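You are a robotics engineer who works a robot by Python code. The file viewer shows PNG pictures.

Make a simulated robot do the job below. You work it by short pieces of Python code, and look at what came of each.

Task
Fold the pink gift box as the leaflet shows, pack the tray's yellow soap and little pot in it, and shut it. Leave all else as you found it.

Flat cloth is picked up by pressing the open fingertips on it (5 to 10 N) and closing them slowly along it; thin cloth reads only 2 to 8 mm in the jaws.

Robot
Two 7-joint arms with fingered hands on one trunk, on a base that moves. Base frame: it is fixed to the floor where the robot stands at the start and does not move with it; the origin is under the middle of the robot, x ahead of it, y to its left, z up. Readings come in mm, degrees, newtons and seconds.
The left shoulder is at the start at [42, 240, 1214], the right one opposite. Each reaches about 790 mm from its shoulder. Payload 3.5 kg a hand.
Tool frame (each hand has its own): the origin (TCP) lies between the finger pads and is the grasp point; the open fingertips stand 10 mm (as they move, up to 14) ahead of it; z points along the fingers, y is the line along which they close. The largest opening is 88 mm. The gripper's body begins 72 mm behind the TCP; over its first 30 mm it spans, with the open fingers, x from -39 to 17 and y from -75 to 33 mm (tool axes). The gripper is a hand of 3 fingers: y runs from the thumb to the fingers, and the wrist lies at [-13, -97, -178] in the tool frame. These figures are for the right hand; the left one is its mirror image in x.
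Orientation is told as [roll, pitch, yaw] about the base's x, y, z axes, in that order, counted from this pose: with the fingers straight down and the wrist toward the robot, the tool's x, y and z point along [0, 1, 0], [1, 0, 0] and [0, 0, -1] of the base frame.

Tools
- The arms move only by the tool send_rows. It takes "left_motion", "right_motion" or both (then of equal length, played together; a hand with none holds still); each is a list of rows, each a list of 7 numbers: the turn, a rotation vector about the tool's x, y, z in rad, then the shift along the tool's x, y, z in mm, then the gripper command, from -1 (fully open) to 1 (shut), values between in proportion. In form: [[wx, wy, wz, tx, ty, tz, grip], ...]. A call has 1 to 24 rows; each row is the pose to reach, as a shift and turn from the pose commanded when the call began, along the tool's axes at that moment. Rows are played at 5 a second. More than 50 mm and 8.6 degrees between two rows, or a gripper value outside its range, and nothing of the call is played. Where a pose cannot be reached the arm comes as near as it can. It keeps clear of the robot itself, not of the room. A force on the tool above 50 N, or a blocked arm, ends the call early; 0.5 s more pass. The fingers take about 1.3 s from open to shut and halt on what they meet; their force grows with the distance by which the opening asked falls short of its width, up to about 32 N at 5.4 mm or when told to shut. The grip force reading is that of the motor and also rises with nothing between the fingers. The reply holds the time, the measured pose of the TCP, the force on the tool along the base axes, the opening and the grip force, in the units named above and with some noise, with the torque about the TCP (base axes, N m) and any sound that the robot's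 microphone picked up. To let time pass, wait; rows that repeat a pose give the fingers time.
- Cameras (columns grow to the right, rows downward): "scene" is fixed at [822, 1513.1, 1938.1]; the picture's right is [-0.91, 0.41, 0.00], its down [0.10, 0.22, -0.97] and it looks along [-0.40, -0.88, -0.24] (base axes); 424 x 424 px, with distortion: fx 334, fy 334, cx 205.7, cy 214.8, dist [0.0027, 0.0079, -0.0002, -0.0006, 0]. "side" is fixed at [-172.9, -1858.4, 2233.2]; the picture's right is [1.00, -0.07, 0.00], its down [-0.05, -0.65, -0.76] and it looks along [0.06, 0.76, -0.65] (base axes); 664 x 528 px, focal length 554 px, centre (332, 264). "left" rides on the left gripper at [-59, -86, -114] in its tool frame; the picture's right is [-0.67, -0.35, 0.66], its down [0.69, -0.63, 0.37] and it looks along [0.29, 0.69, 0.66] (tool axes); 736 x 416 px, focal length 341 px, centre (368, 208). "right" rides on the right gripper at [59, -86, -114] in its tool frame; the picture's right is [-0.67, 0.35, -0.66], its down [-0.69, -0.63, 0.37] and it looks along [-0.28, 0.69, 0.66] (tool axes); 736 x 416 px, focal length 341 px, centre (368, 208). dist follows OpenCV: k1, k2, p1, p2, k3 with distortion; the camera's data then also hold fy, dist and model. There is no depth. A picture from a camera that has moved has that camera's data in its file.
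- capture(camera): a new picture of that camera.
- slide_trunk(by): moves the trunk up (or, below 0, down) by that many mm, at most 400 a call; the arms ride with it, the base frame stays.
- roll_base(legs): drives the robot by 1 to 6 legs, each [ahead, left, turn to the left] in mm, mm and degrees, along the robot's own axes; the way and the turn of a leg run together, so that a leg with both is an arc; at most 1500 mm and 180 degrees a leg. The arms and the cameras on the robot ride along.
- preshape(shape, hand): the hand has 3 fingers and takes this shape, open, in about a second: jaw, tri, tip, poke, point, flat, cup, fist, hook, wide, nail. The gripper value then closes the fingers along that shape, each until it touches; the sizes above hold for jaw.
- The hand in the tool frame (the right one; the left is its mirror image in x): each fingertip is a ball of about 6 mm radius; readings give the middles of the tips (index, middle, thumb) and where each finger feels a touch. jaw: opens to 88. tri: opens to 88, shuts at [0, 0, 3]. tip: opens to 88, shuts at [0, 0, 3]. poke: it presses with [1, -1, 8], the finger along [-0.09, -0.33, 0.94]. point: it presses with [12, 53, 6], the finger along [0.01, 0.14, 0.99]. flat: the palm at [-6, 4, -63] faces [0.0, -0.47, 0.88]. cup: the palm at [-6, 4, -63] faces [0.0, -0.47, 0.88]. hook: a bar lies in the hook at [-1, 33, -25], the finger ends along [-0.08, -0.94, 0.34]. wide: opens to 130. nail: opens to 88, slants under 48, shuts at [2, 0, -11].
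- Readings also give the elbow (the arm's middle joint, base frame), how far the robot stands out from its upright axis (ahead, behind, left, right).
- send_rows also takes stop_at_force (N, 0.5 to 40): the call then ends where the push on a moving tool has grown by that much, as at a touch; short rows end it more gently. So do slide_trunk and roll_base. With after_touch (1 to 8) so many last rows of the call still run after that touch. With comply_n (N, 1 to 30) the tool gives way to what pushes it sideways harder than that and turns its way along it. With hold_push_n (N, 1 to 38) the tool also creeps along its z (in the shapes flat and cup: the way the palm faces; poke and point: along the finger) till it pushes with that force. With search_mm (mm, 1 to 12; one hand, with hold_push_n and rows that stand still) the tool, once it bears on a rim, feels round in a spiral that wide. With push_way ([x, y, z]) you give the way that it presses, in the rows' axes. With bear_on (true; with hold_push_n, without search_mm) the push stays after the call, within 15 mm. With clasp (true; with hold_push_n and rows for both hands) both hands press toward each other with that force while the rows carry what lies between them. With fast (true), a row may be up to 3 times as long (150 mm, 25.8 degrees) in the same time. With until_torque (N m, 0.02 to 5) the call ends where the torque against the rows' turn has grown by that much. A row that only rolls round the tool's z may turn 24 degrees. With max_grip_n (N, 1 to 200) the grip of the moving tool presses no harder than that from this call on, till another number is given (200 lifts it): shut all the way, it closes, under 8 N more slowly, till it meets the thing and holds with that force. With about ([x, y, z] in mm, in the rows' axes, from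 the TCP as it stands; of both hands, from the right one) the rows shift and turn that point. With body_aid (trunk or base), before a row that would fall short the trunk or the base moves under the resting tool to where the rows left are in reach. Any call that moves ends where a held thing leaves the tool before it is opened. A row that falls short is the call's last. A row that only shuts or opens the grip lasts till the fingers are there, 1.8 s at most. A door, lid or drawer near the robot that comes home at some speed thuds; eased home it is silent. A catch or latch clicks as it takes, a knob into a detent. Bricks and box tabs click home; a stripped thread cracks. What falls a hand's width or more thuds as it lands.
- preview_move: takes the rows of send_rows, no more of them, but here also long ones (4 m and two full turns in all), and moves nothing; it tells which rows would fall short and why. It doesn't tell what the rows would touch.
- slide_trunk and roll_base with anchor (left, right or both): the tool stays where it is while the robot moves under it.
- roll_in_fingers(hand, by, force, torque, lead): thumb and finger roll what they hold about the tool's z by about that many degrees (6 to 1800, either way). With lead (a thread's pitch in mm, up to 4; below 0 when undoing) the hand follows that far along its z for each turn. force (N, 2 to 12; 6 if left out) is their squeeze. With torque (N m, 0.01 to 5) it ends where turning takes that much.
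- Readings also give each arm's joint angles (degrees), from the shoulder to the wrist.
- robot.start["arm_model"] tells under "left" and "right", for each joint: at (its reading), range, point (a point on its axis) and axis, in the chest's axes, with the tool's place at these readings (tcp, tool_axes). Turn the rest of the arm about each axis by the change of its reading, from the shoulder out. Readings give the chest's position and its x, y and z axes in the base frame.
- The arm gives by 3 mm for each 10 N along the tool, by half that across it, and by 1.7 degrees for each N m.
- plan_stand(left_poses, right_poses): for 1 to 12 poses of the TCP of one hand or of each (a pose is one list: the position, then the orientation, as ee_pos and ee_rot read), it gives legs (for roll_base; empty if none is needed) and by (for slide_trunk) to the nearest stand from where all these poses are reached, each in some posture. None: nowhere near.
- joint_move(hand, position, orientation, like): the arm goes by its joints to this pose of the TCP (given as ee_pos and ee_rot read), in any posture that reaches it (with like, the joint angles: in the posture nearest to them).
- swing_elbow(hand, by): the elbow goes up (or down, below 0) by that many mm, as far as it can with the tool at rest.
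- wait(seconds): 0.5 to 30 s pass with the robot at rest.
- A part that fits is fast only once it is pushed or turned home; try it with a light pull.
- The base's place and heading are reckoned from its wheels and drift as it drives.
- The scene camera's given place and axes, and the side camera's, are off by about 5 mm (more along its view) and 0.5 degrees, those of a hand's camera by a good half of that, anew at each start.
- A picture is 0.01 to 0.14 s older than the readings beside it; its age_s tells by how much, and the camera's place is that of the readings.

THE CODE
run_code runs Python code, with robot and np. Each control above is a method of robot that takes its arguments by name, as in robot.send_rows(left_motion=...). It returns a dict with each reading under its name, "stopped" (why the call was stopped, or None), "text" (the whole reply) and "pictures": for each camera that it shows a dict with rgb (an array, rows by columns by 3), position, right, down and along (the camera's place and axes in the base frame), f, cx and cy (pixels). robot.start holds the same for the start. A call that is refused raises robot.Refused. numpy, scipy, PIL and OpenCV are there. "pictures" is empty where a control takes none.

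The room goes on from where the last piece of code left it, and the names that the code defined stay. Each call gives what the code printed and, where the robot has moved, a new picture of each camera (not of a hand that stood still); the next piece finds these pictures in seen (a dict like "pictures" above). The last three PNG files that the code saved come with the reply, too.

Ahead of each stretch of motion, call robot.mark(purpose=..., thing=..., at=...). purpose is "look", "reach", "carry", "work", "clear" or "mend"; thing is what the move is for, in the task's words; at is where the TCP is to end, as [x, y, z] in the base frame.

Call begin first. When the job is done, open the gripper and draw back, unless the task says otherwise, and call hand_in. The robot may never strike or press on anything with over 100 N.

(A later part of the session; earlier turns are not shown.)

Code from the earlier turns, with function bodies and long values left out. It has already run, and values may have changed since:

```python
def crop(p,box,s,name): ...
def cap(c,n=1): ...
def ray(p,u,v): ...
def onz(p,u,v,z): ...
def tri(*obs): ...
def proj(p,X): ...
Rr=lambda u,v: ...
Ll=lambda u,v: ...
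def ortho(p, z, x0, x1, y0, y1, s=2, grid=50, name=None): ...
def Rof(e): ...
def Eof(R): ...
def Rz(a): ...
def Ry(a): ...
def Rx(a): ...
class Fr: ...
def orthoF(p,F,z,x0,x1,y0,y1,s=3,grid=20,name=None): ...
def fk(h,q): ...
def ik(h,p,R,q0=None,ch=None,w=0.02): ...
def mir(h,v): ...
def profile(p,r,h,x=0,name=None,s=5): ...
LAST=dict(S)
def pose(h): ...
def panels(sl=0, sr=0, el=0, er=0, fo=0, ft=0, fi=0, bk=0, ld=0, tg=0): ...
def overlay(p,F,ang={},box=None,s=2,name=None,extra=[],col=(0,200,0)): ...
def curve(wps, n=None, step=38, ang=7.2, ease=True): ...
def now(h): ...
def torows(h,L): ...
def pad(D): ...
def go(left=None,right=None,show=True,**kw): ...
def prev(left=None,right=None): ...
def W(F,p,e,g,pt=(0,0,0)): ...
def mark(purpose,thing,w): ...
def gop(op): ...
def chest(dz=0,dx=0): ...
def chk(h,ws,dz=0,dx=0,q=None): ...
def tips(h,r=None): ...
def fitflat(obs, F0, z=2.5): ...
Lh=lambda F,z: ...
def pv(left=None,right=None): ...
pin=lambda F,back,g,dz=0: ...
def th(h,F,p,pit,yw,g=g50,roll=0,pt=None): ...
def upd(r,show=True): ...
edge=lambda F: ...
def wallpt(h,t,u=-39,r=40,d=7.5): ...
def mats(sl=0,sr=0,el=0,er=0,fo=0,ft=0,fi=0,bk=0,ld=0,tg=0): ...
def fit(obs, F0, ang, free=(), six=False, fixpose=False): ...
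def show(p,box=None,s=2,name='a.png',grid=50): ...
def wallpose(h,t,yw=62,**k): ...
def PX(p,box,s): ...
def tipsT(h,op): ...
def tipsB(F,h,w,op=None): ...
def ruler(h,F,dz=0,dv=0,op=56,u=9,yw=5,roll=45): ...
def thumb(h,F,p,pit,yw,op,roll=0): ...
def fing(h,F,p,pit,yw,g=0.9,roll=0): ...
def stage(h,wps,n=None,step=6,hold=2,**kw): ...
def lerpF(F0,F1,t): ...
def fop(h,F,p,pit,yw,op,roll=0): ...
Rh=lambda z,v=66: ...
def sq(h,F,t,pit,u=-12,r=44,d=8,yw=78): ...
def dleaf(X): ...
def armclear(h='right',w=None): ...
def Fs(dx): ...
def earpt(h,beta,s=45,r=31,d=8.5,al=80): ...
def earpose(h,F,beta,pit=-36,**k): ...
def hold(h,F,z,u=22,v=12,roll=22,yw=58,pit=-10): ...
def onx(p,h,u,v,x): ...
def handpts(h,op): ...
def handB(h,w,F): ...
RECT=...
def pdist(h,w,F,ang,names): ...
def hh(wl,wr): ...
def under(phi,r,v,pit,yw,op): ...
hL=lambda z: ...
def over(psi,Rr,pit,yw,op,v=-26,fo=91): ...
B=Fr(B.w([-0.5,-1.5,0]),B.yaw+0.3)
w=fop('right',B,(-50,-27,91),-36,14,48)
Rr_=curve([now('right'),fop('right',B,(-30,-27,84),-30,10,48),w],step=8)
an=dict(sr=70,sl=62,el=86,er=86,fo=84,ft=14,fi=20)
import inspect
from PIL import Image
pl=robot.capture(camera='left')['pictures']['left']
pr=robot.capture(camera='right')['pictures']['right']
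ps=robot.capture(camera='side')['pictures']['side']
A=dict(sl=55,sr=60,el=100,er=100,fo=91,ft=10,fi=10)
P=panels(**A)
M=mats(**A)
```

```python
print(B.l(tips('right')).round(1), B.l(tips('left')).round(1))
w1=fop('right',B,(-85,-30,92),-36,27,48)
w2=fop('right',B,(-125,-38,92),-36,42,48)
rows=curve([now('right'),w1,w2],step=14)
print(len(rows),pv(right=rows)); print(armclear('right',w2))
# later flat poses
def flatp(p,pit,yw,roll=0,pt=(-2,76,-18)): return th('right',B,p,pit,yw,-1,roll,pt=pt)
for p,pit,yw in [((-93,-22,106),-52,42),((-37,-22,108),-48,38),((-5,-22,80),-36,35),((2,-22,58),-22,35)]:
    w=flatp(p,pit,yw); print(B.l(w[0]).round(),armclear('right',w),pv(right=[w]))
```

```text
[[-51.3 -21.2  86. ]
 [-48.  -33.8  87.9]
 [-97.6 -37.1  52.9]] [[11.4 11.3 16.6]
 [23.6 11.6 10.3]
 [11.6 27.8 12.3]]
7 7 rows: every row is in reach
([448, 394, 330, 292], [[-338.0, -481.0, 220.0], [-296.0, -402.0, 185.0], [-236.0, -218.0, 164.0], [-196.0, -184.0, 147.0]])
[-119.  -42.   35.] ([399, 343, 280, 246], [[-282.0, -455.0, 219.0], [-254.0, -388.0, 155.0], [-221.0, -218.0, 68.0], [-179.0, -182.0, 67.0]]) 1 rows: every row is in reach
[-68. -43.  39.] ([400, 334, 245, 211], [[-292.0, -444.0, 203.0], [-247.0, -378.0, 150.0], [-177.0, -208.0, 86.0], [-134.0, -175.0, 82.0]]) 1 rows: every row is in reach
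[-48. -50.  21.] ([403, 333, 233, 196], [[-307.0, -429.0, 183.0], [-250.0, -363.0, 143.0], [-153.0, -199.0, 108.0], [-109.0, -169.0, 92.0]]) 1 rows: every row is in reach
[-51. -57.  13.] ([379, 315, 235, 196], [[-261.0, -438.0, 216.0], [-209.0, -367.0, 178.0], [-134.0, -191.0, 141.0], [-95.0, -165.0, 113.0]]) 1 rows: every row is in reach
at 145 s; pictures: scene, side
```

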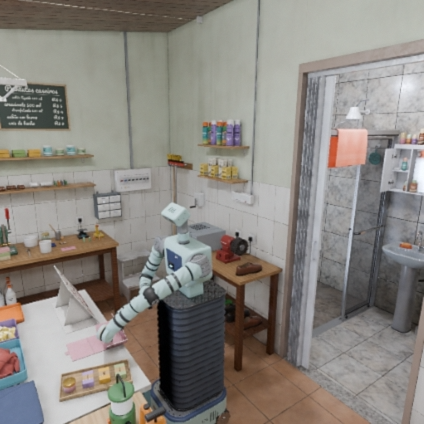

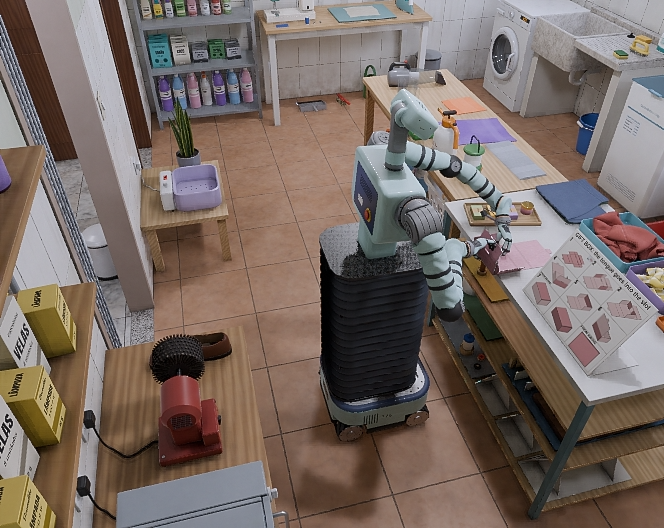

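```python
mark('mend','pink gift box front wall',w2)
r=go(right=rows)
pl=cap('left'); pr=cap('right')
A=dict(sl=60,sr=62,el=85,er=85,fo=65,ft=8,fi=8)
overlay(pl,B,A,name='ol.png'); overlay(pr,B,A,name='or.png')
```

```text
left tcpB [15.1 19.  15.1] F [-0.3  1.8 19.6] op 4.9 touch [None, [12.5, 5.6, 8.7], None]
right tcpB [-145.   -55.6   76.1] F [ 0.6 -0.4 -1. ] op 47.3 touch None
clock: 146.3
at 146 s; pictures: scene, right, side, ol.png, or.png
```

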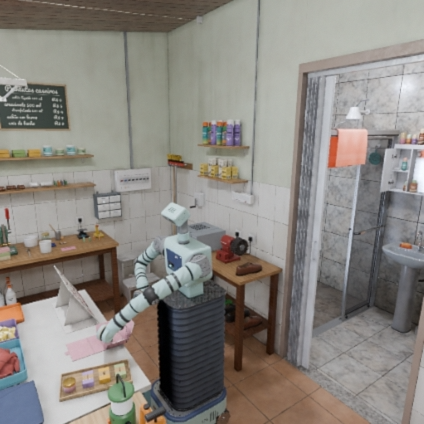

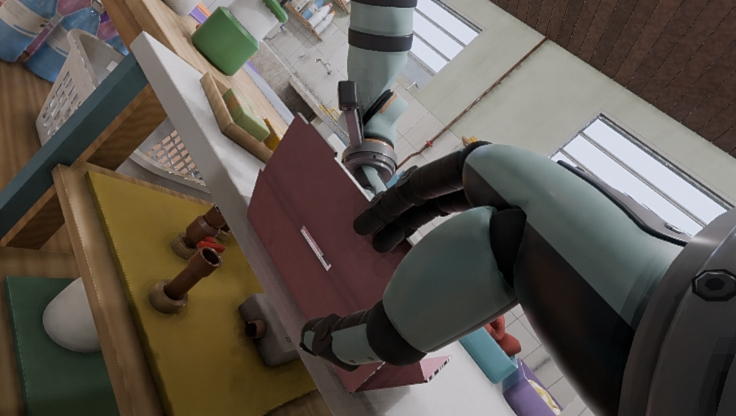

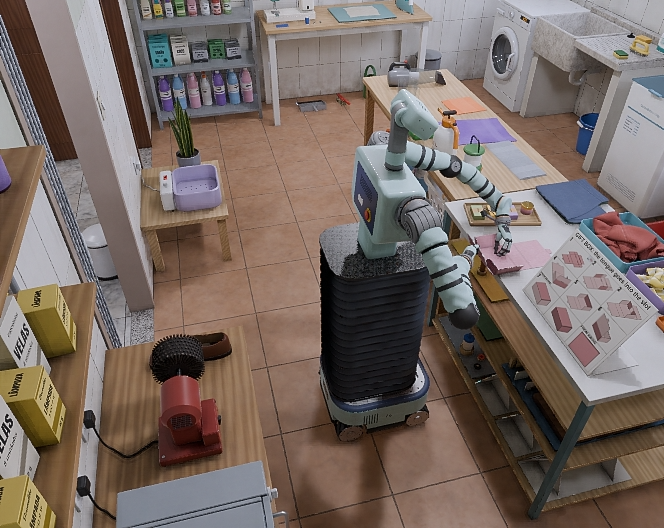

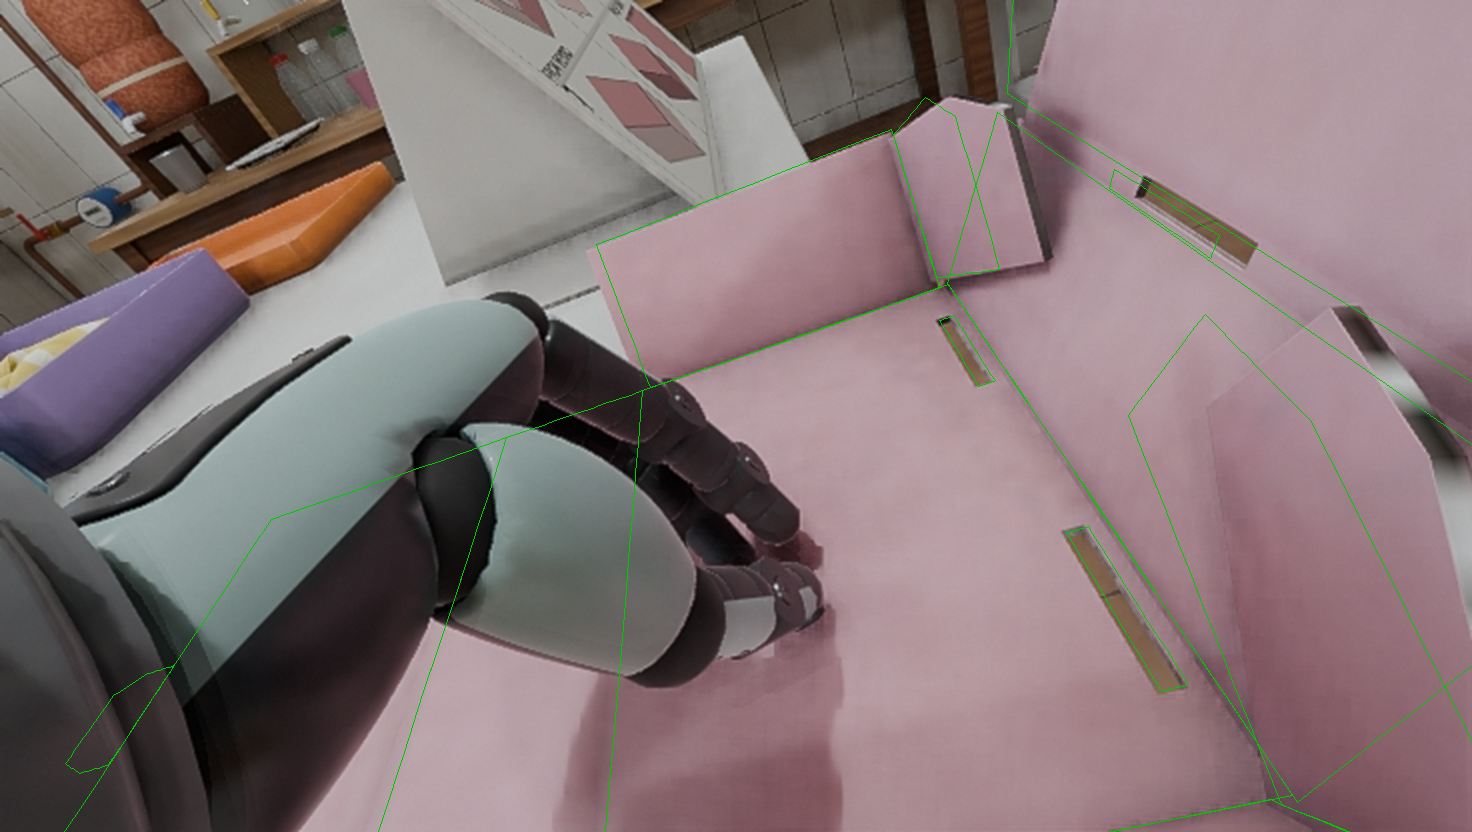

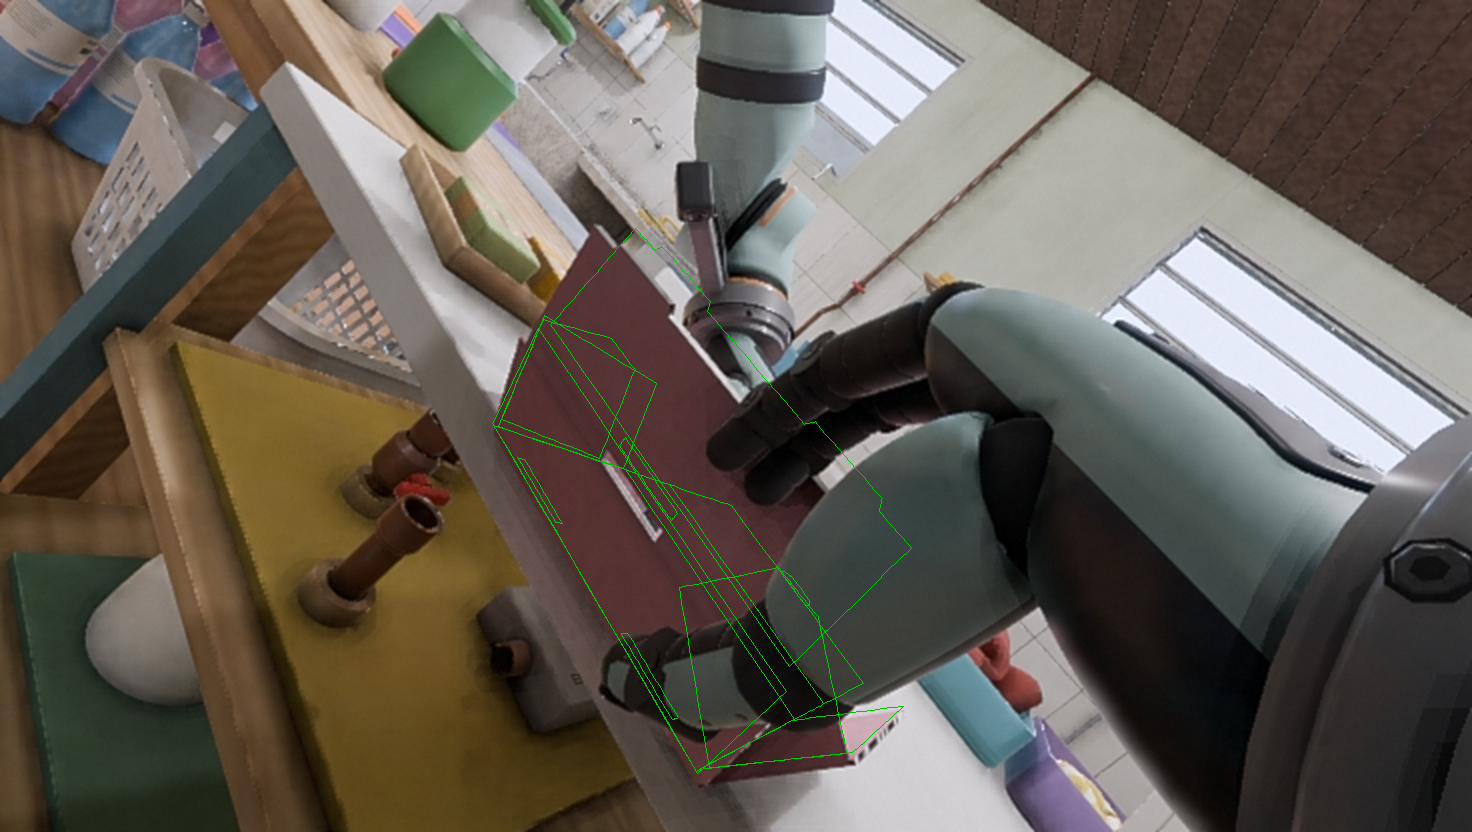

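```python
L=PX(pl,(0,0),2); Rr_=PX(pr,(0,0),2)
obs=[L(587,252,'sr',(53,-135,2)),L(893,135,'sr',(-53,-135,2)),L(948,97,'er',(-95,-133,2)),L(1003,106,'er',(-113,-123,2)),L(1043,262,'er',(-113,-85,2)),
L(1332,308,'el',(-113,123,2)),L(1210,405,'el',(-113,85,2)),L(1430,455,'el',(-95,133,2)),
L(937,321,'base',(-47.5,-63,2)),L(976,387,'base',(-47.5,-27,2)),L(1062,532,'base',(-47.5,27,2)),L(1159,694,'base',(-47.5,63,2)),
L(1146,176,'ft',(-114.5,-17.5,2)),L(1258,244,'ft',(-114.5,17.5,2)),
Rr_(592,232,'fi',(-167,75.5,0)),Rr_(497,428,'fo',(-56,82.5,0)),Rr_(700,783,'fo',(-56,-82.5,0)),Rr_(852,765,'sr',(-53,-135,0)),Rr_(600,455,'ft',(-112,17.5,0)),Rr_(657,541,'ft',(-112,-17.5,0)),Rr_(668,311,'fi',(-167,27,0))]
B2,A=fit(obs,B,dict(sl=58,sr=57,el=75,er=75,fo=55,ft=8,fi=8),free=('sl','sr','el','er','fo','ft','fi'))
overlay(pl,B2,A,name='ol.png'); overlay(pr,B2,A,name='or.png')
```

```text
T [ 42.2 -38.4   0. ] yaw 9.2 roll,pitch [0. 0.] {'sl': 54.6, 'sr': 63.1, 'el': 73.3, 'er': 72.0, 'fo': 58.0, 'ft': -51.7, 'fi': 67.5} res [2.5 2.8 1.9 1.  1.4 0.7 1.9 1.4 1.4 1.6 1.1 2.  1.2 0.8 1.8 2.  2.  3.7 1.2 3.7 1.7]
at 146 s; pictures: ol.png, or.png
```

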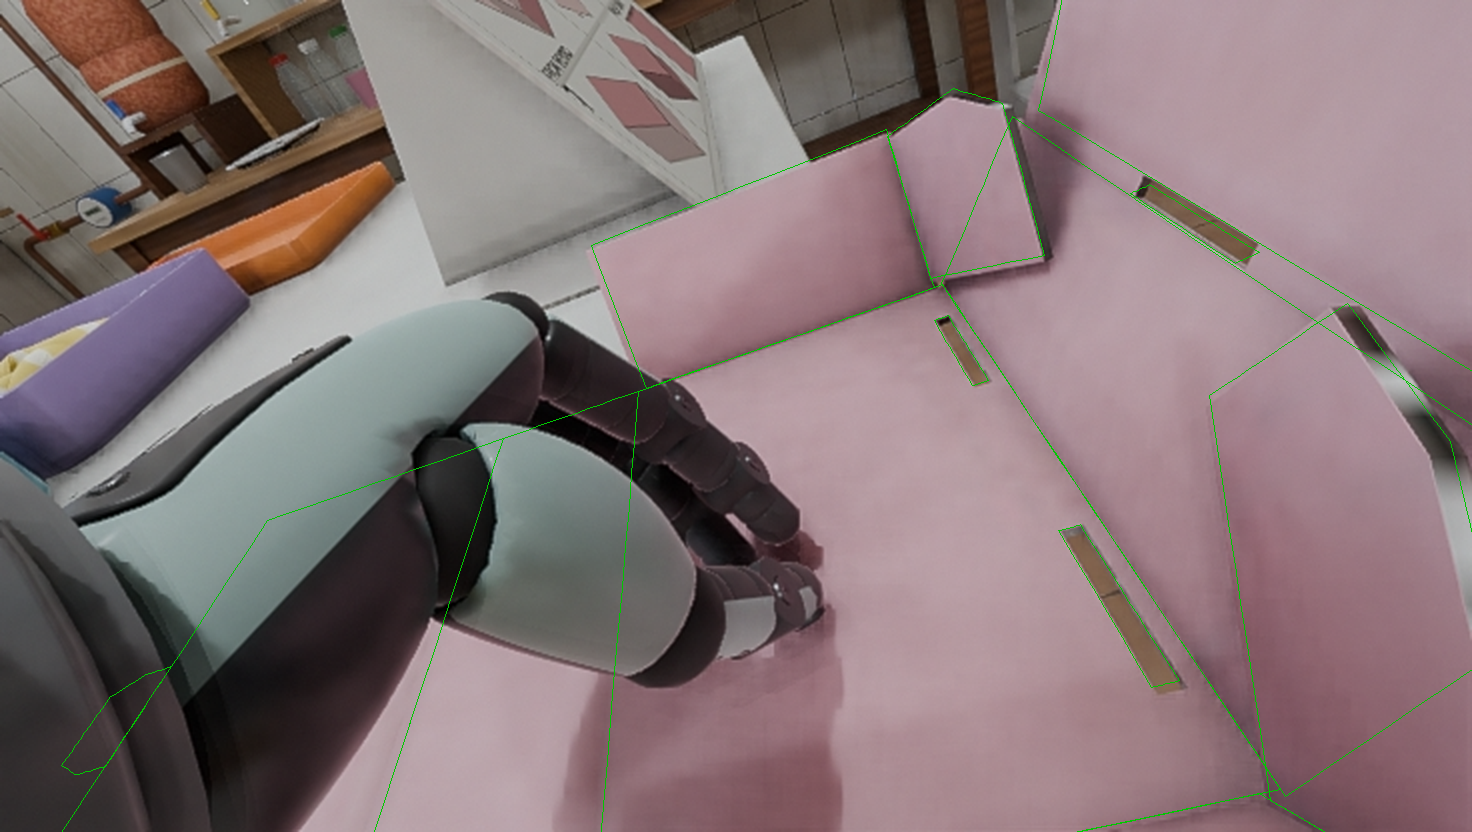

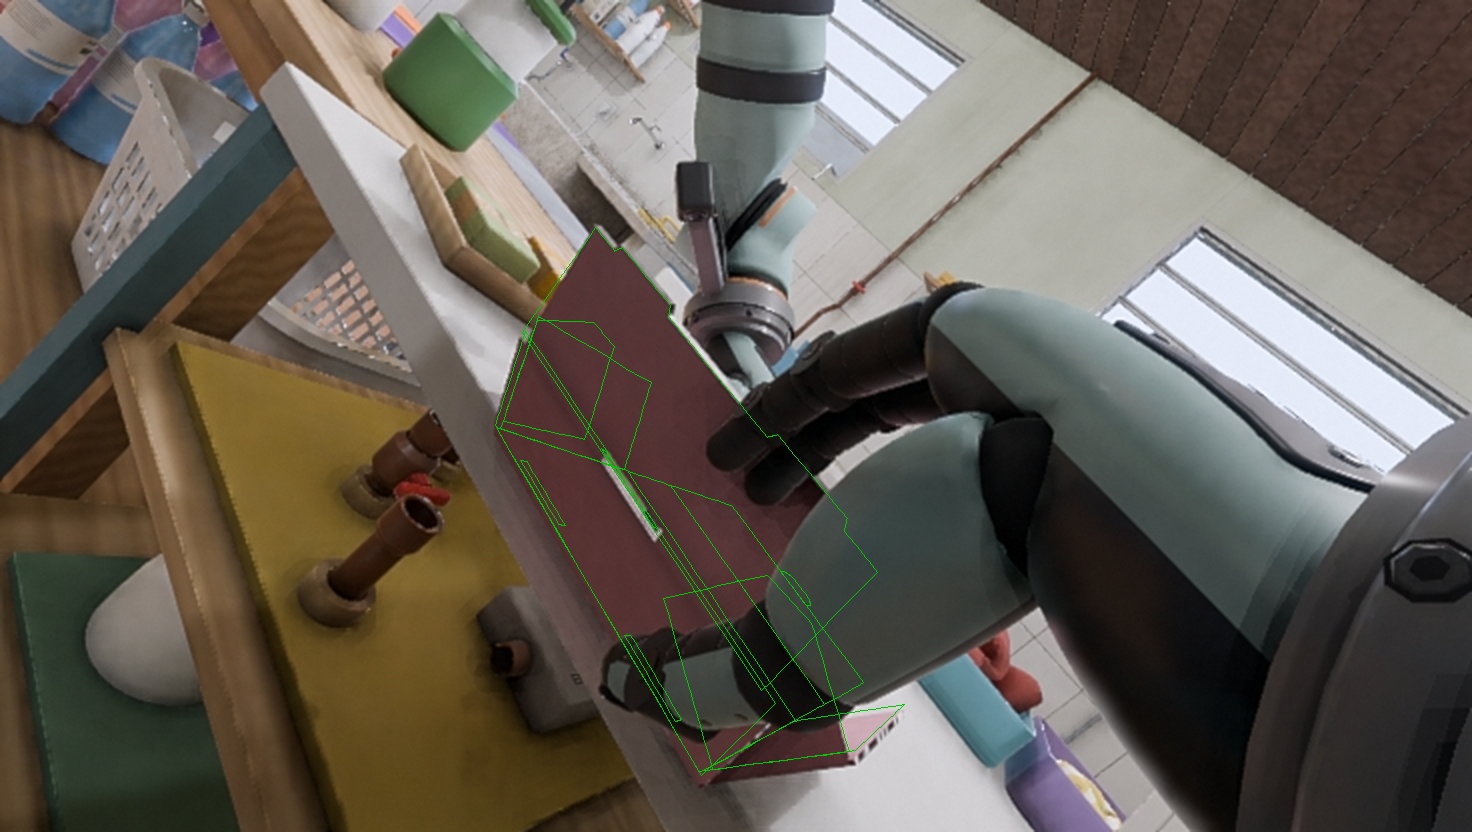

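```python
B=Fr(B.o*0.4+B2.o*0.6,B.yaw*0.4+B2.yaw*0.6)
A0=dict(sl=54,sr=58,el=73,er=72,fo=55,ft=8,fi=8)
def part(h,w,ang,names,parts,F=None):
    F=F or B
    P,r,n=handB(h,w,F); M=mats(**ang); best=(1e9,); sel=np.array([x[0] in parts for x in n])
    for k in names:
        Q=(np.c_[P,np.ones(len(P))]@np.linalg.inv(M[k]).T)[:,:3]; a,b,c,d=RECT[k]
        C=np.c_[np.clip(Q[:,0],a,b),np.clip(Q[:,1],c,d),np.ones(len(Q))]; D=np.where(sel,np.linalg.norm(Q-C,axis=1)-r-1.2,1e3); i=D.argmin()
        if D[i]<best[0]: best=(round(float(D[i]),1),k,n[i],C[i,:2].round().tolist())
    return best
def onbase(h,u,v,pit,yw,op,roll,dz=0,parts='im'):
    w=fop(h,B,(u,v,20),pit,yw,op,roll) if parts=='im' else thumb(h,B,(u,v,20),pit,yw,op,roll)
    P,r,n=handB(h,w,B); sel=np.array([x[0] in parts for x in n]); lo=np.where(sel,P[:,2]-r,1e3); i=lo.argmin()
    return (w[0]+[0,0,2.2-lo[i]+dz],w[1],w[2]),n[i]
def wallang(h,w,k,parts):
    for s in np.arange(30,120,0.5)[::-1]:
        d=part(h,w,{k:s},[k],parts)
        if d[0]<=0: return s,d[2],d[3]
for v in (30,36,42):
  for pit,op in ((14,84),(16,76),(20,66),(24,56),(26,50),(26,44),(28,44),(22,44)):
    w,n=onbase('left',26,v,pit,82,op,14)
    print(v,pit,op,n,'thumb',tipsB(B,'left',w)[2].round(),wallang('left',w,'sl','tp'))
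w,n=onbase('left',26,36,26,82,48,14); print(pv(left=[w])); chk('left',[w])
```

```text
30 14 84 m0.0 thumb [ 11. 122.  35.] (np.float64(60.5), 't1.0', [16.0, 135.0])
30 16 76 m0.0 thumb [ 12. 113.  36.] (np.float64(72.5), 't1.2', [19.0, 135.0])
30 20 66 m0.0 thumb [ 14. 102.  39.] (np.float64(84.0), 't1.2', [20.0, 135.0])
30 24 56 m0.0 thumb [15. 91. 40.] (np.float64(95.0), 't1.2', [22.0, 135.0])
30 26 50 m0.0 thumb [16. 85. 39.] (np.float64(101.0), 't1.2', [22.0, 135.0])
30 26 44 m0.0 thumb [17. 79. 36.] (np.float64(106.5), 't1.2', [23.0, 135.0])
30 28 44 m0.0 thumb [17. 78. 38.] (np.float64(107.0), 't1.0', [22.0, 135.0])
30 22 44 m0.0 thumb [17. 81. 33.] (np.float64(104.5), 't1.4', [24.0, 135.0])
36 14 84 m0.0 thumb [ 11. 128.  35.] (np.float64(48.5), 't0.6', [14.0, 135.0])
36 16 76 m0.0 thumb [ 12. 119.  36.] (np.float64(62.5), 't1.0', [17.0, 135.0])
36 20 66 m0.0 thumb [ 14. 108.  39.] (np.float64(77.0), 't1.2', [20.0, 135.0])
36 24 56 m0.0 thumb [15. 97. 40.] (np.float64(88.5), 't1.2', [22.0, 135.0])
36 26 50 m0.0 thumb [16. 91. 39.] (np.float64(95.0), 't1.2', [22.0, 135.0])
36 26 44 m0.0 thumb [17. 85. 36.] (np.float64(100.5), 't1.2', [23.0, 135.0])
36 28 44 m0.0 thumb [17. 84. 38.] (np.float64(101.5), 't1.2', [23.0, 135.0])
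36 22 44 m0.0 thumb [17. 87. 33.] (np.float64(98.5), 't1.4', [24.0, 135.0])
42 14 84 m0.0 thumb [ 11. 134.  35.] None
42 16 76 m0.0 thumb [ 12. 125.  36.] (np.float64(52.0), 't0.6', [15.0, 135.0])
42 20 66 m0.0 thumb [ 14. 114.  39.] (np.float64(68.5), 't1.0', [19.0, 135.0])
42 24 56 m0.0 thumb [ 15. 103.  40.] (np.float64(82.0), 't1.2', [22.0, 135.0])
42 26 50 m0.0 thumb [16. 97. 39.] (np.float64(89.0), 't1.2', [22.0, 135.0])
42 26 44 m0.0 thumb [17. 91. 36.] (np.float64(94.0), 't1.2', [23.0, 135.0])
42 28 44 m0.0 thumb [17. 90. 38.] (np.float64(95.5), 't1.2', [23.0, 135.0])
42 22 44 m0.0 thumb [17. 93. 33.] (np.float64(92.5), 't1.4', [24.0, 135.0])
1 rows: every row is in reach
l err 0.0 [  94.    5. -145.   38.  -22.   64.  102.] elbow [-99. 141. 383.] wr [117.  42. 222.]
at 146 s; pictures: scene, side
```

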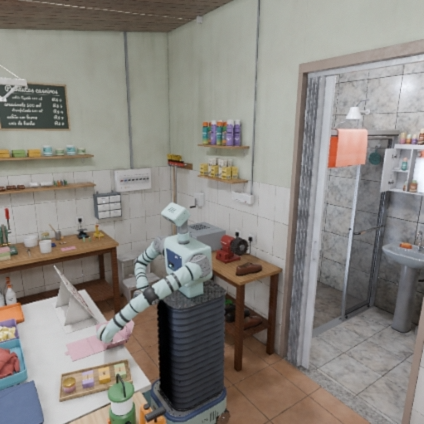

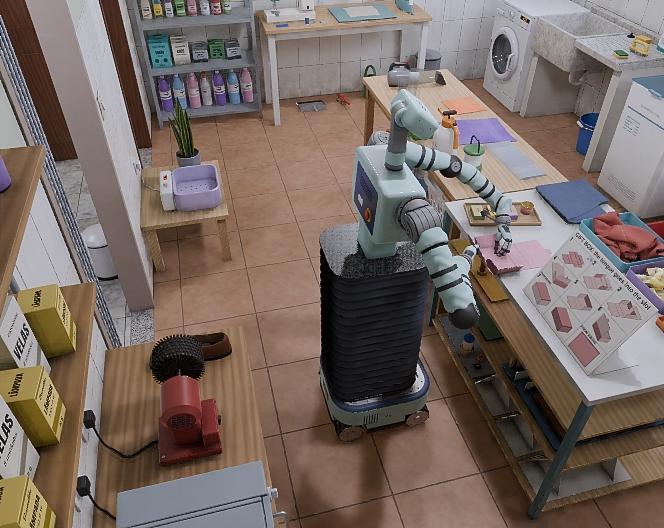

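```python
ALL=['fo','ft','fi','sl','sr','el','er']
Lland,_=onbase('left',26,41,18,82,84,14,dz=1.5)
l1=fop('left',B,(22,16,34),-2,78,20,23)
l2=fop('left',B,(24,32,42),14,81,66,17)
l3=fop('left',B,(26,41,27),18,82,84,14)
rowsL=curve([now('left'),l1,l2,l3,Lland],step=20)
print(len(rowsL))
for w in rowsL: print(tipsB(B,'left',w).round().tolist(),pdist('left',w,B,A0,ALL))
Lup,_=onbase('left',26,37,26,82,54,14); print('up',wallang('left',Lup,'sl','tp'))
def overf(fo,psi,Rr,pit,yw,op,v=-16): return over(psi,Rr,pit,yw,op,v=v,fo=fo)
for fo,psi,Rr,pit,yw,op in [(55,16,43,-38,40,48),(72,17,43,-38,32,48),(90,22,43,-38,24,50),(91,40,43,-36,18,54),(91,60,43,-34,14,60),(91,76,43,-30,12,62),(91,88,42,-26,10,62)]:
    w,d,n,c,an=overf(fo,psi,Rr,pit,yw,op)
    print(fo,psi,n,c,tipsB(B,'right',w).round().tolist(),part('right',w,an,['fo','ft','fi'],'tp'),hh(Lup,w),pdist('left',Lup,B,an,['fi']),pv(right=[w]))
print(pv(left=rowsL))
```

```text
8
[[13.0, 12.0, 27.0], [26.0, 13.0, 20.0], [12.0, 35.0, 23.0]] (38.9, 'sl', 't1.0', [16.0, 90.0])
[[16.0, 16.0, 38.0], [29.0, 17.0, 32.0], [13.0, 50.0, 36.0]] (38.6, 'sl', 't1.0', [18.0, 109.0])
[[17.0, 20.0, 44.0], [30.0, 21.0, 38.0], [13.0, 67.0, 45.0]] (30.6, 'sl', 't0.0', [13.0, 109.0])
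[[17.0, 24.0, 47.0], [30.0, 26.0, 41.0], [11.0, 84.0, 54.0]] (21.6, 'sl', 't0.0', [11.0, 126.0])
[[17.0, 30.0, 45.0], [30.0, 32.0, 40.0], [10.0, 102.0, 61.0]] (12.6, 'sl', 't0.0', [10.0, 135.0])
[[19.0, 38.0, 38.0], [32.0, 40.0, 33.0], [11.0, 122.0, 62.0]] (12.0, 'sl', 't0.0', [11.0, 135.0])
[[20.0, 40.0, 23.0], [33.0, 42.0, 19.0], [11.0, 131.0, 52.0]] (12.1, 'sl', 't0.2', [12.0, 135.0])
[[20.0, 40.0, 14.0], [33.0, 42.0, 10.0], [11.0, 131.0, 43.0]] (7.6, 'sl', 't0.6', [14.0, 135.0])
up (np.float64(90.0), 't1.2', [22.0, 135.0])
55 16 m1.0 [-168.  -21.] [[-124.0, -11.0, 86.0], [-114.0, -21.0, 85.0], [-158.0, -45.0, 49.0]] (52.6, 'fi', 'p0.0', [-168.0, -49.0]) (136.7, 'i2.8', 'm0.0') (99.8, 'fi', 't0.0', [-116.0, 77.0]) 1 rows: every row is in reach
72 17 m0.8 [-168.  -22.] [[-91.0, -11.0, 101.0], [-82.0, -22.0, 101.0], [-128.0, -39.0, 65.0]] (47.1, 'fi', 't0.0', [-123.0, -39.0]) (108.1, 'i3.0', 'm0.0') (73.5, 'fi', 'c1.0', [-168.0, 77.0]) 1 rows: every row is in reach
90 22 m0.0 [-160.  -22.] [[-52.0, -10.0, 104.0], [-45.0, -22.0, 104.0], [-95.0, -34.0, 67.0]] (32.8, 'ft', 't0.0', [-114.0, -34.0]) (75.5, 'i3.0', 'm0.0') (53.9, 'fi', 'c1.0', [-168.0, 77.0]) 1 rows: every row is in reach
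91 40 m0.0 [-161.  -22.] [[-35.0, -10.0, 99.0], [-29.0, -23.0, 99.0], [-84.0, -30.0, 61.0]] (22.1, 'ft', 't0.0', [-110.0, -30.0]) (59.5, 'i3.0', 'i0.0') (36.7, 'fi', 't3.0', [-168.0, 64.0]) 1 rows: every row is in reach
91 60 m0.0 [-161.  -23.] [[-21.0, -10.0, 88.0], [-16.0, -23.0, 88.0], [-78.0, -28.0, 49.0]] (15.0, 'fo', 't0.0', [-103.0, -28.0]) (44.2, 'i3.0', 'i0.0') (23.7, 'fi', 't2.8', [-168.0, 67.0]) 1 rows: every row is in reach
91 76 m0.0 [-161.  -23.] [[-13.0, -10.0, 77.0], [-9.0, -23.0, 76.0], [-75.0, -27.0, 40.0]] (12.1, 'fo', 't0.0', [-95.0, -27.0]) (36.2, 'i3.0', 'i0.0') (17.0, 'fi', 't1.6', [-168.0, 77.0]) 1 rows: every row is in reach
91 88 m0.0 [-160.  -23.] [[-11.0, -10.0, 67.0], [-7.0, -23.0, 67.0], [-75.0, -25.0, 36.0]] (12.6, 'fo', 't0.0', [-90.0, -25.0]) (33.4, 'i2.6', 'i0.0') (14.3, 'fi', 't1.2', [-168.0, 77.0]) 1 rows: every row is in reach
8 rows: every row is in reach
at 146 s; pictures: scene, side
```

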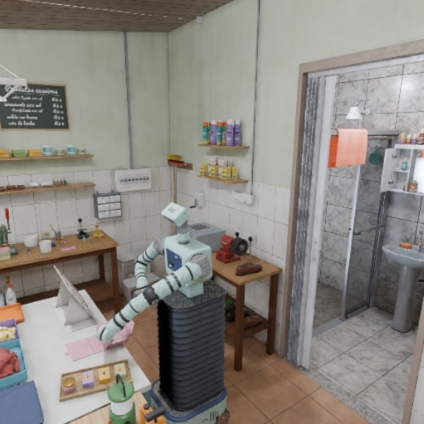

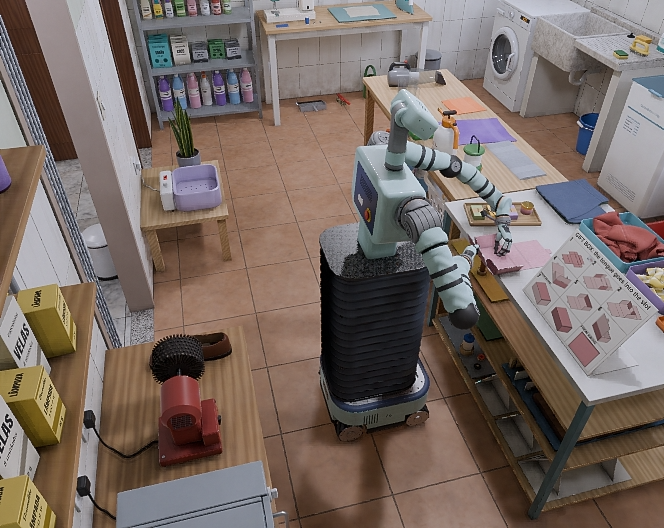

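```python
Lland,_=onbase('left',28,41,18,85,84,20,dz=1.5)
l1=fop('left',B,(22,16,34),-2,78,22,24)
l2=fop('left',B,(25,32,42),14,83,68,21)
l3=fop('left',B,(28,41,27),18,85,84,20)
rowsL=curve([now('left'),l1,l2,l3,Lland],step=20)
print([pdist('left',w,B,A0,ALL)[0] for w in rowsL],pv(left=rowsL))
mark('reach','pink gift box left wall and base',Lland)
r=go(left=rowsL)
def press(h,N,n=5,**kw):
    w=now(h); return go(**{h:[w]*n},hold_push_n=N,bear_on=True,push_way=[float(x) for x in w[1].T@[0,0,-1.]],**kw)
mark('work','pink gift box base',Lland)
r=press('left',15,6)
print(B.l(tips('left')).round(1))
pl=cap('left'); overlay(pl,B,A0,name='ol.png')
```

```text
[38.2, 37.4, 29.7, 21.2, 12.5, 12.5, 12.8, 8.5] 8 rows: every row is in reach
left tcpB [20.  85.7 28. ] F [0.2 2.4 6.7] op 76.8 touch [None, [13.3, 38.8, 10.3], [5.3, -53.9, 5.3]]
right tcpB [-145.8  -54.6   76.2] F [-0.3  0.2  0.1] op 47.3 touch None
clock: 148.3
left tcpB [21.7 85.5 30.8] F [-2.8  5.8 19. ] op 81.1 touch [None, [12.0, 50.2, 9.1], [4.0, -55.0, 6.1]]
right tcpB [-146.7  -52.7   76. ] F [-0.1  0.1 -0.4] op 47.3 touch None
clock: 150.1
[[ 19.6  39.6  14.8]
 [ 33.5  41.3  10.3]
 [ 16.7 131.3  43.6]]
at 150 s; pictures: scene, left, side, ol.png
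```

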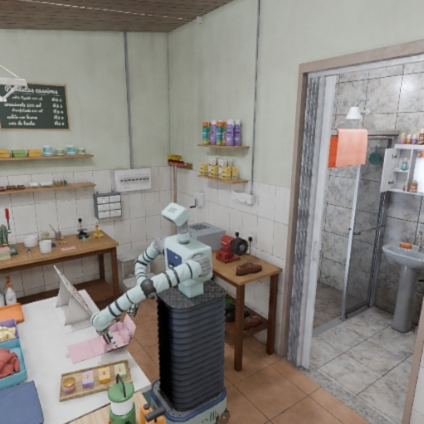

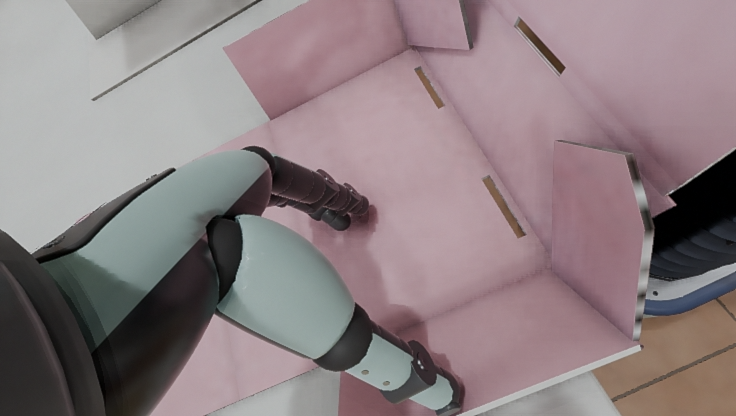

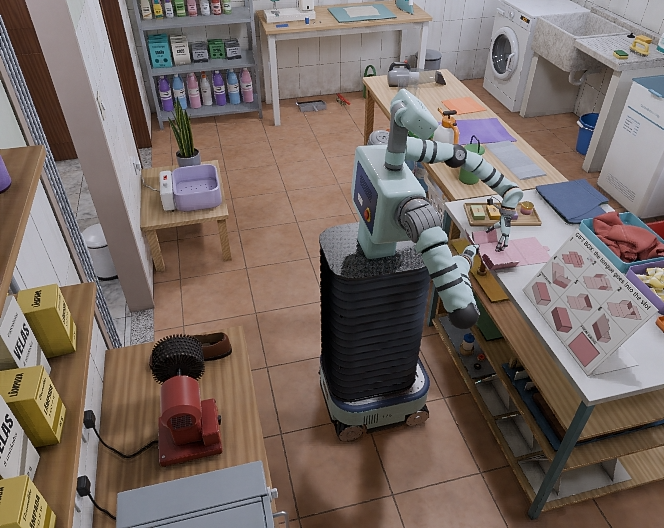

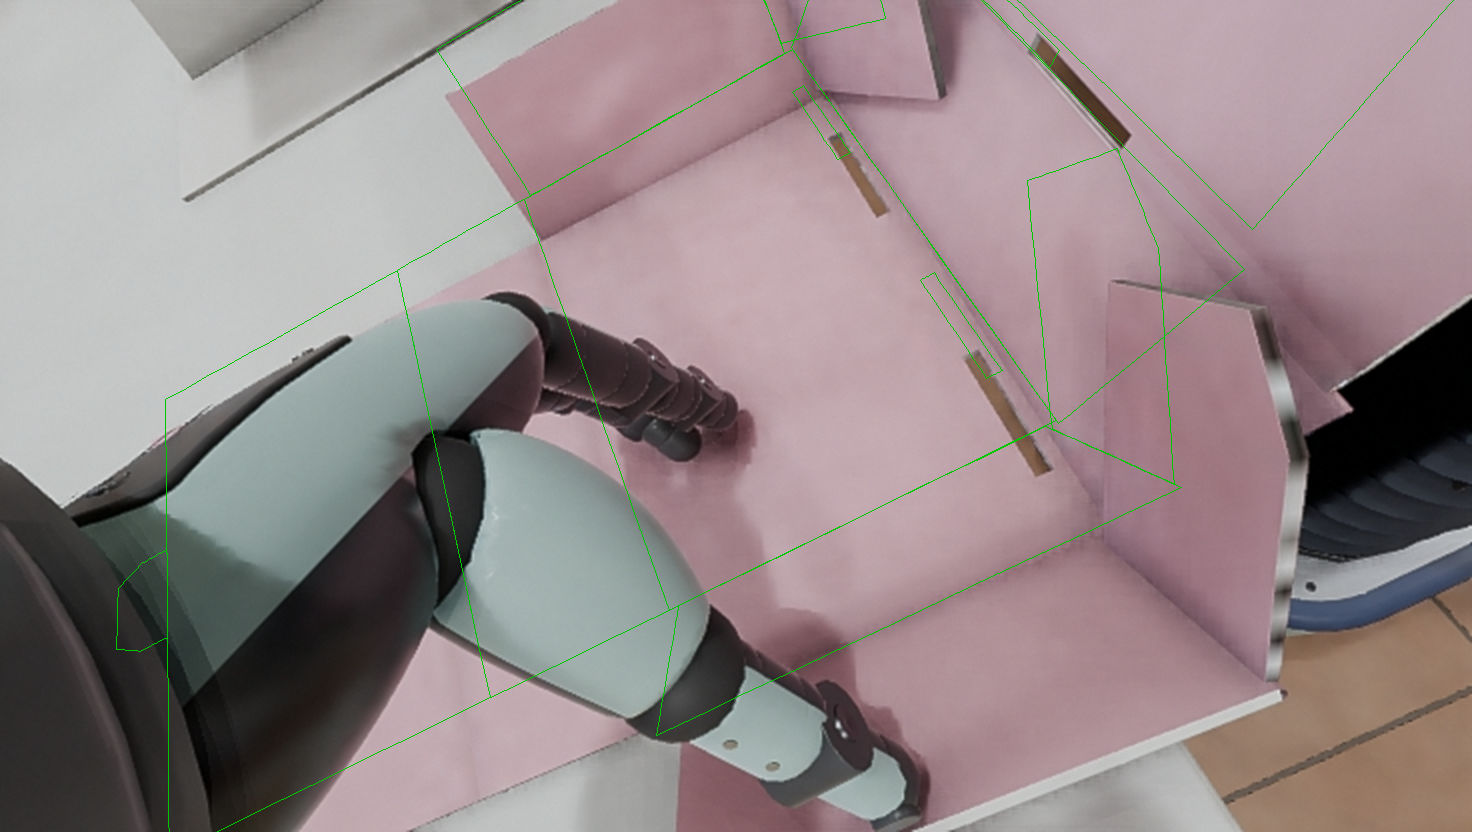

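```python
pr=cap('right'); L=PX(pl,(0,0),2)
obs=[L(446,96,'sr',(53,-135,2)),L(540,240,'sr',(53,-81.5,2)),L(937,98,'er',(-113,-85,2)),
L(1250,310,'el',(-113,123,2)),L(1112,283,'el',(-113,85,2)),L(1290,460,'el',(-95,133,2)),L(1277,691,'sl',(-53,135,2)),
L(828,138,'base',(-47.5,-63,2)),L(878,218,'base',(-47.5,-27,2)),L(964,357,'base',(-47.5,27,2)),L(1038,478,'base',(-47.5,63,2)),
L(1040,33,'ft',(-114.5,-17.5,2)),L(1132,135,'ft',(-114.5,17.5,2)),L(1352,410,'fo',(-110,82.5,2))]
B2,A=fit(obs,B,A0,free=('sl','sr','el','er','fo'))
print(B.l(B2.o))
overlay(pl,B2,A,name='ol.png'); overlay(pr,B2,A,name='or.png')
```

```text
T [ 44.  -11.4   0. ] yaw 7.5 roll,pitch [ 0. -0.] {'sl': 45.4, 'sr': 62.5, 'el': 73.0, 'er': 71.4, 'fo': 53.0, 'ft': 8.0, 'fi': 8.0} res [1.8 3.5 0.2 1.3 0.8 1.2 0.7 1.3 1.  0.6 1.6 1.6 0.6 2.1]
[ 1.9 26.7  0. ]
at 150 s; pictures: ol.png, or.png
```

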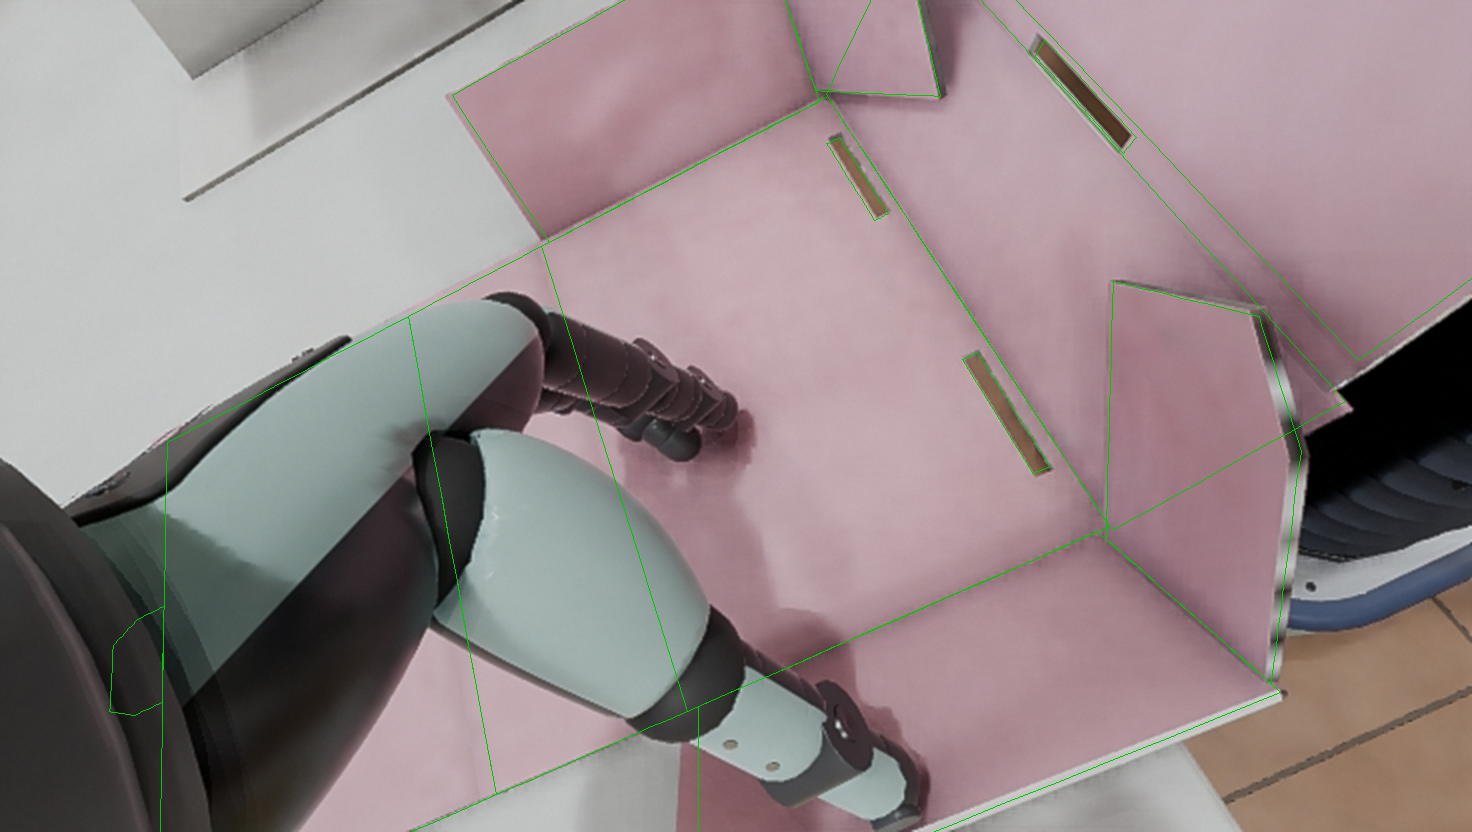

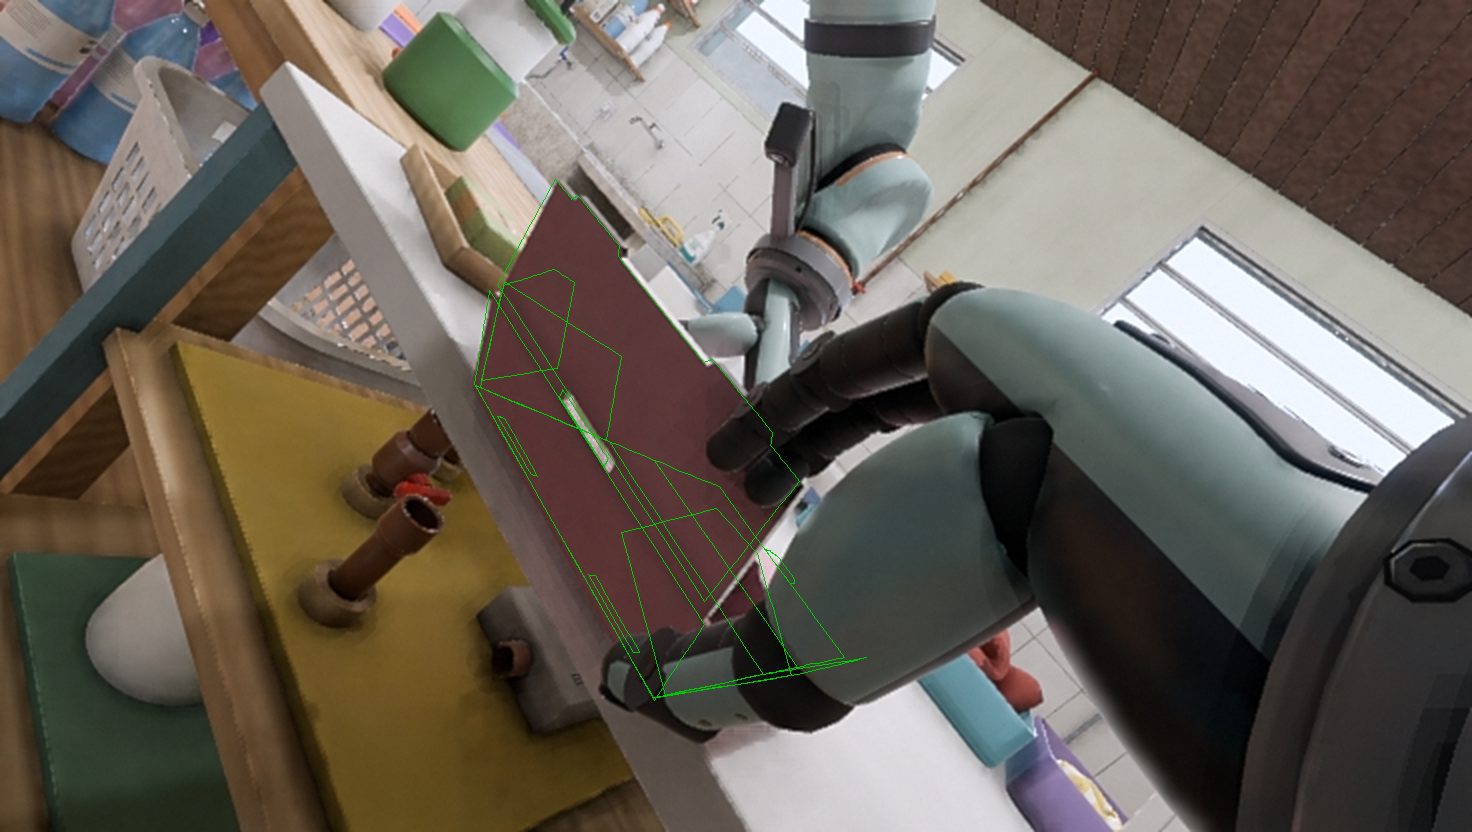

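```python
B=B2; A0=dict(sl=46,sr=60,el=73,er=72,fo=53,ft=8,fi=8)
print(B.l(tips('left')).round(1))
Lland,_=onbase('left',28,44,12,85,88,20,dz=2.5)
l1=fop('left',B,(28,15,32),18,85,88,20)
l2=fop('left',B,(28,38,36),17,85,88,20)
l3=fop('left',B,(28,45,25),14,85,88,20)
rowsL=curve([now('left'),l1,l2,l3,Lland],step=13)
A1=dict(A0,sl=56)
for w in rowsL: print(tipsB(B,'left',w).round().tolist(),pdist('left',w,B,A0,ALL)[0],pdist('left',w,B,A1,ALL)[0])
print(pv(left=rowsL))
```

```text
[[ 17.4  13.3  14.8]
 [ 31.2  15.5  10.3]
 [ 11.9 105.   43.6]]
[[20.0, 13.0, 25.0], [33.0, 15.0, 19.0], [15.0, 106.0, 53.0]] 11.0 1.9
[[22.0, 14.0, 34.0], [34.0, 16.0, 28.0], [18.0, 109.0, 64.0]] 18.8 11.2
[[22.0, 23.0, 37.0], [34.0, 25.0, 31.0], [18.0, 118.0, 66.0]] 19.2 14.5
[[22.0, 37.0, 39.0], [34.0, 38.0, 33.0], [18.0, 132.0, 67.0]] 23.0 22.4
[[22.0, 44.0, 32.0], [34.0, 45.0, 26.0], [18.0, 140.0, 56.0]] 19.9 23.1
[[22.0, 44.0, 21.0], [34.0, 45.0, 15.0], [17.0, 141.0, 42.0]] 14.2 17.6
[[22.0, 44.0, 16.0], [34.0, 45.0, 11.0], [17.0, 141.0, 36.0]] 11.3 13.8
7 rows: every row is in reach
at 150 s; pictures: scene, side
```

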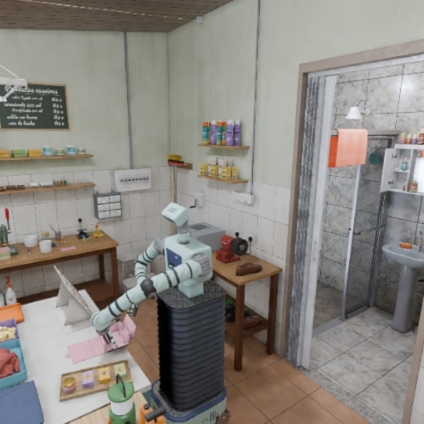

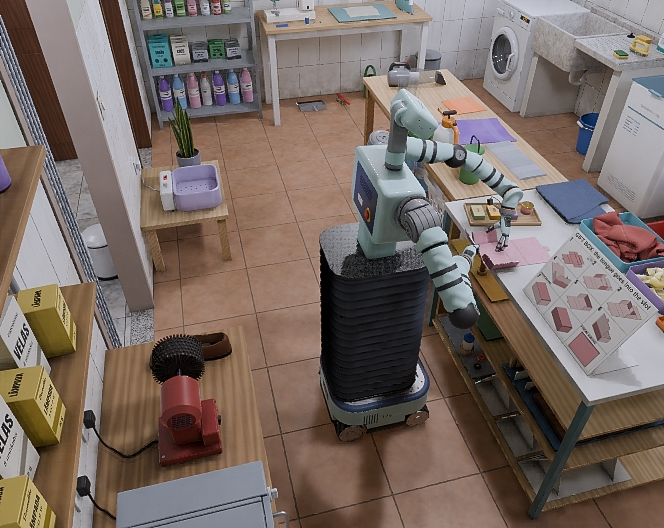

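```python
def off(rows,d): return [(w[0]+np.array(d,float),w[1],w[2]) for w in rows]
l1=fop('left',B,(28,14,36),18,85,88,20)
l2=fop('left',B,(28,38,39),17,85,88,20)
rowsL=curve([now('left'),l1,l2,l3,Lland],step=14)
mark('mend','pink gift box left wall and base',Lland)
r=go(left=off(rowsL,(0,0,4.5)))
mark('work','pink gift box base',Lland)
r=press('left',15,6)
print(B.l(tips('left')).round(1))
pl=cap('left'); overlay(pl,B,A0,name='ol.png')
```

```text
left tcpB [22.1 91.3 27.8] F [0.3 1.1 1.3] op 81.1 touch [None, [13.5, 52.8, 9.8], None]
right tcpB [-144.   -85.3   75.4] F [-0.4 -0.8  0.3] op 47.3 touch None
clock: 152.0
left tcpB [24.3 90.5 26. ] F [ 0.4  0.5 17.1] op 80.3 touch [None, [10.9, 50.8, 9.8], None]
right tcpB [-144.8  -84.    75.5] F [-0.  -0.8  0.1] op 47.3 touch None
clock: 153.8
[[ 23.2  42.3  15.9]
 [ 34.8  43.7   9.4]
 [ 19.6 139.3  35.7]]
at 154 s; pictures: scene, left, side, ol.png
```

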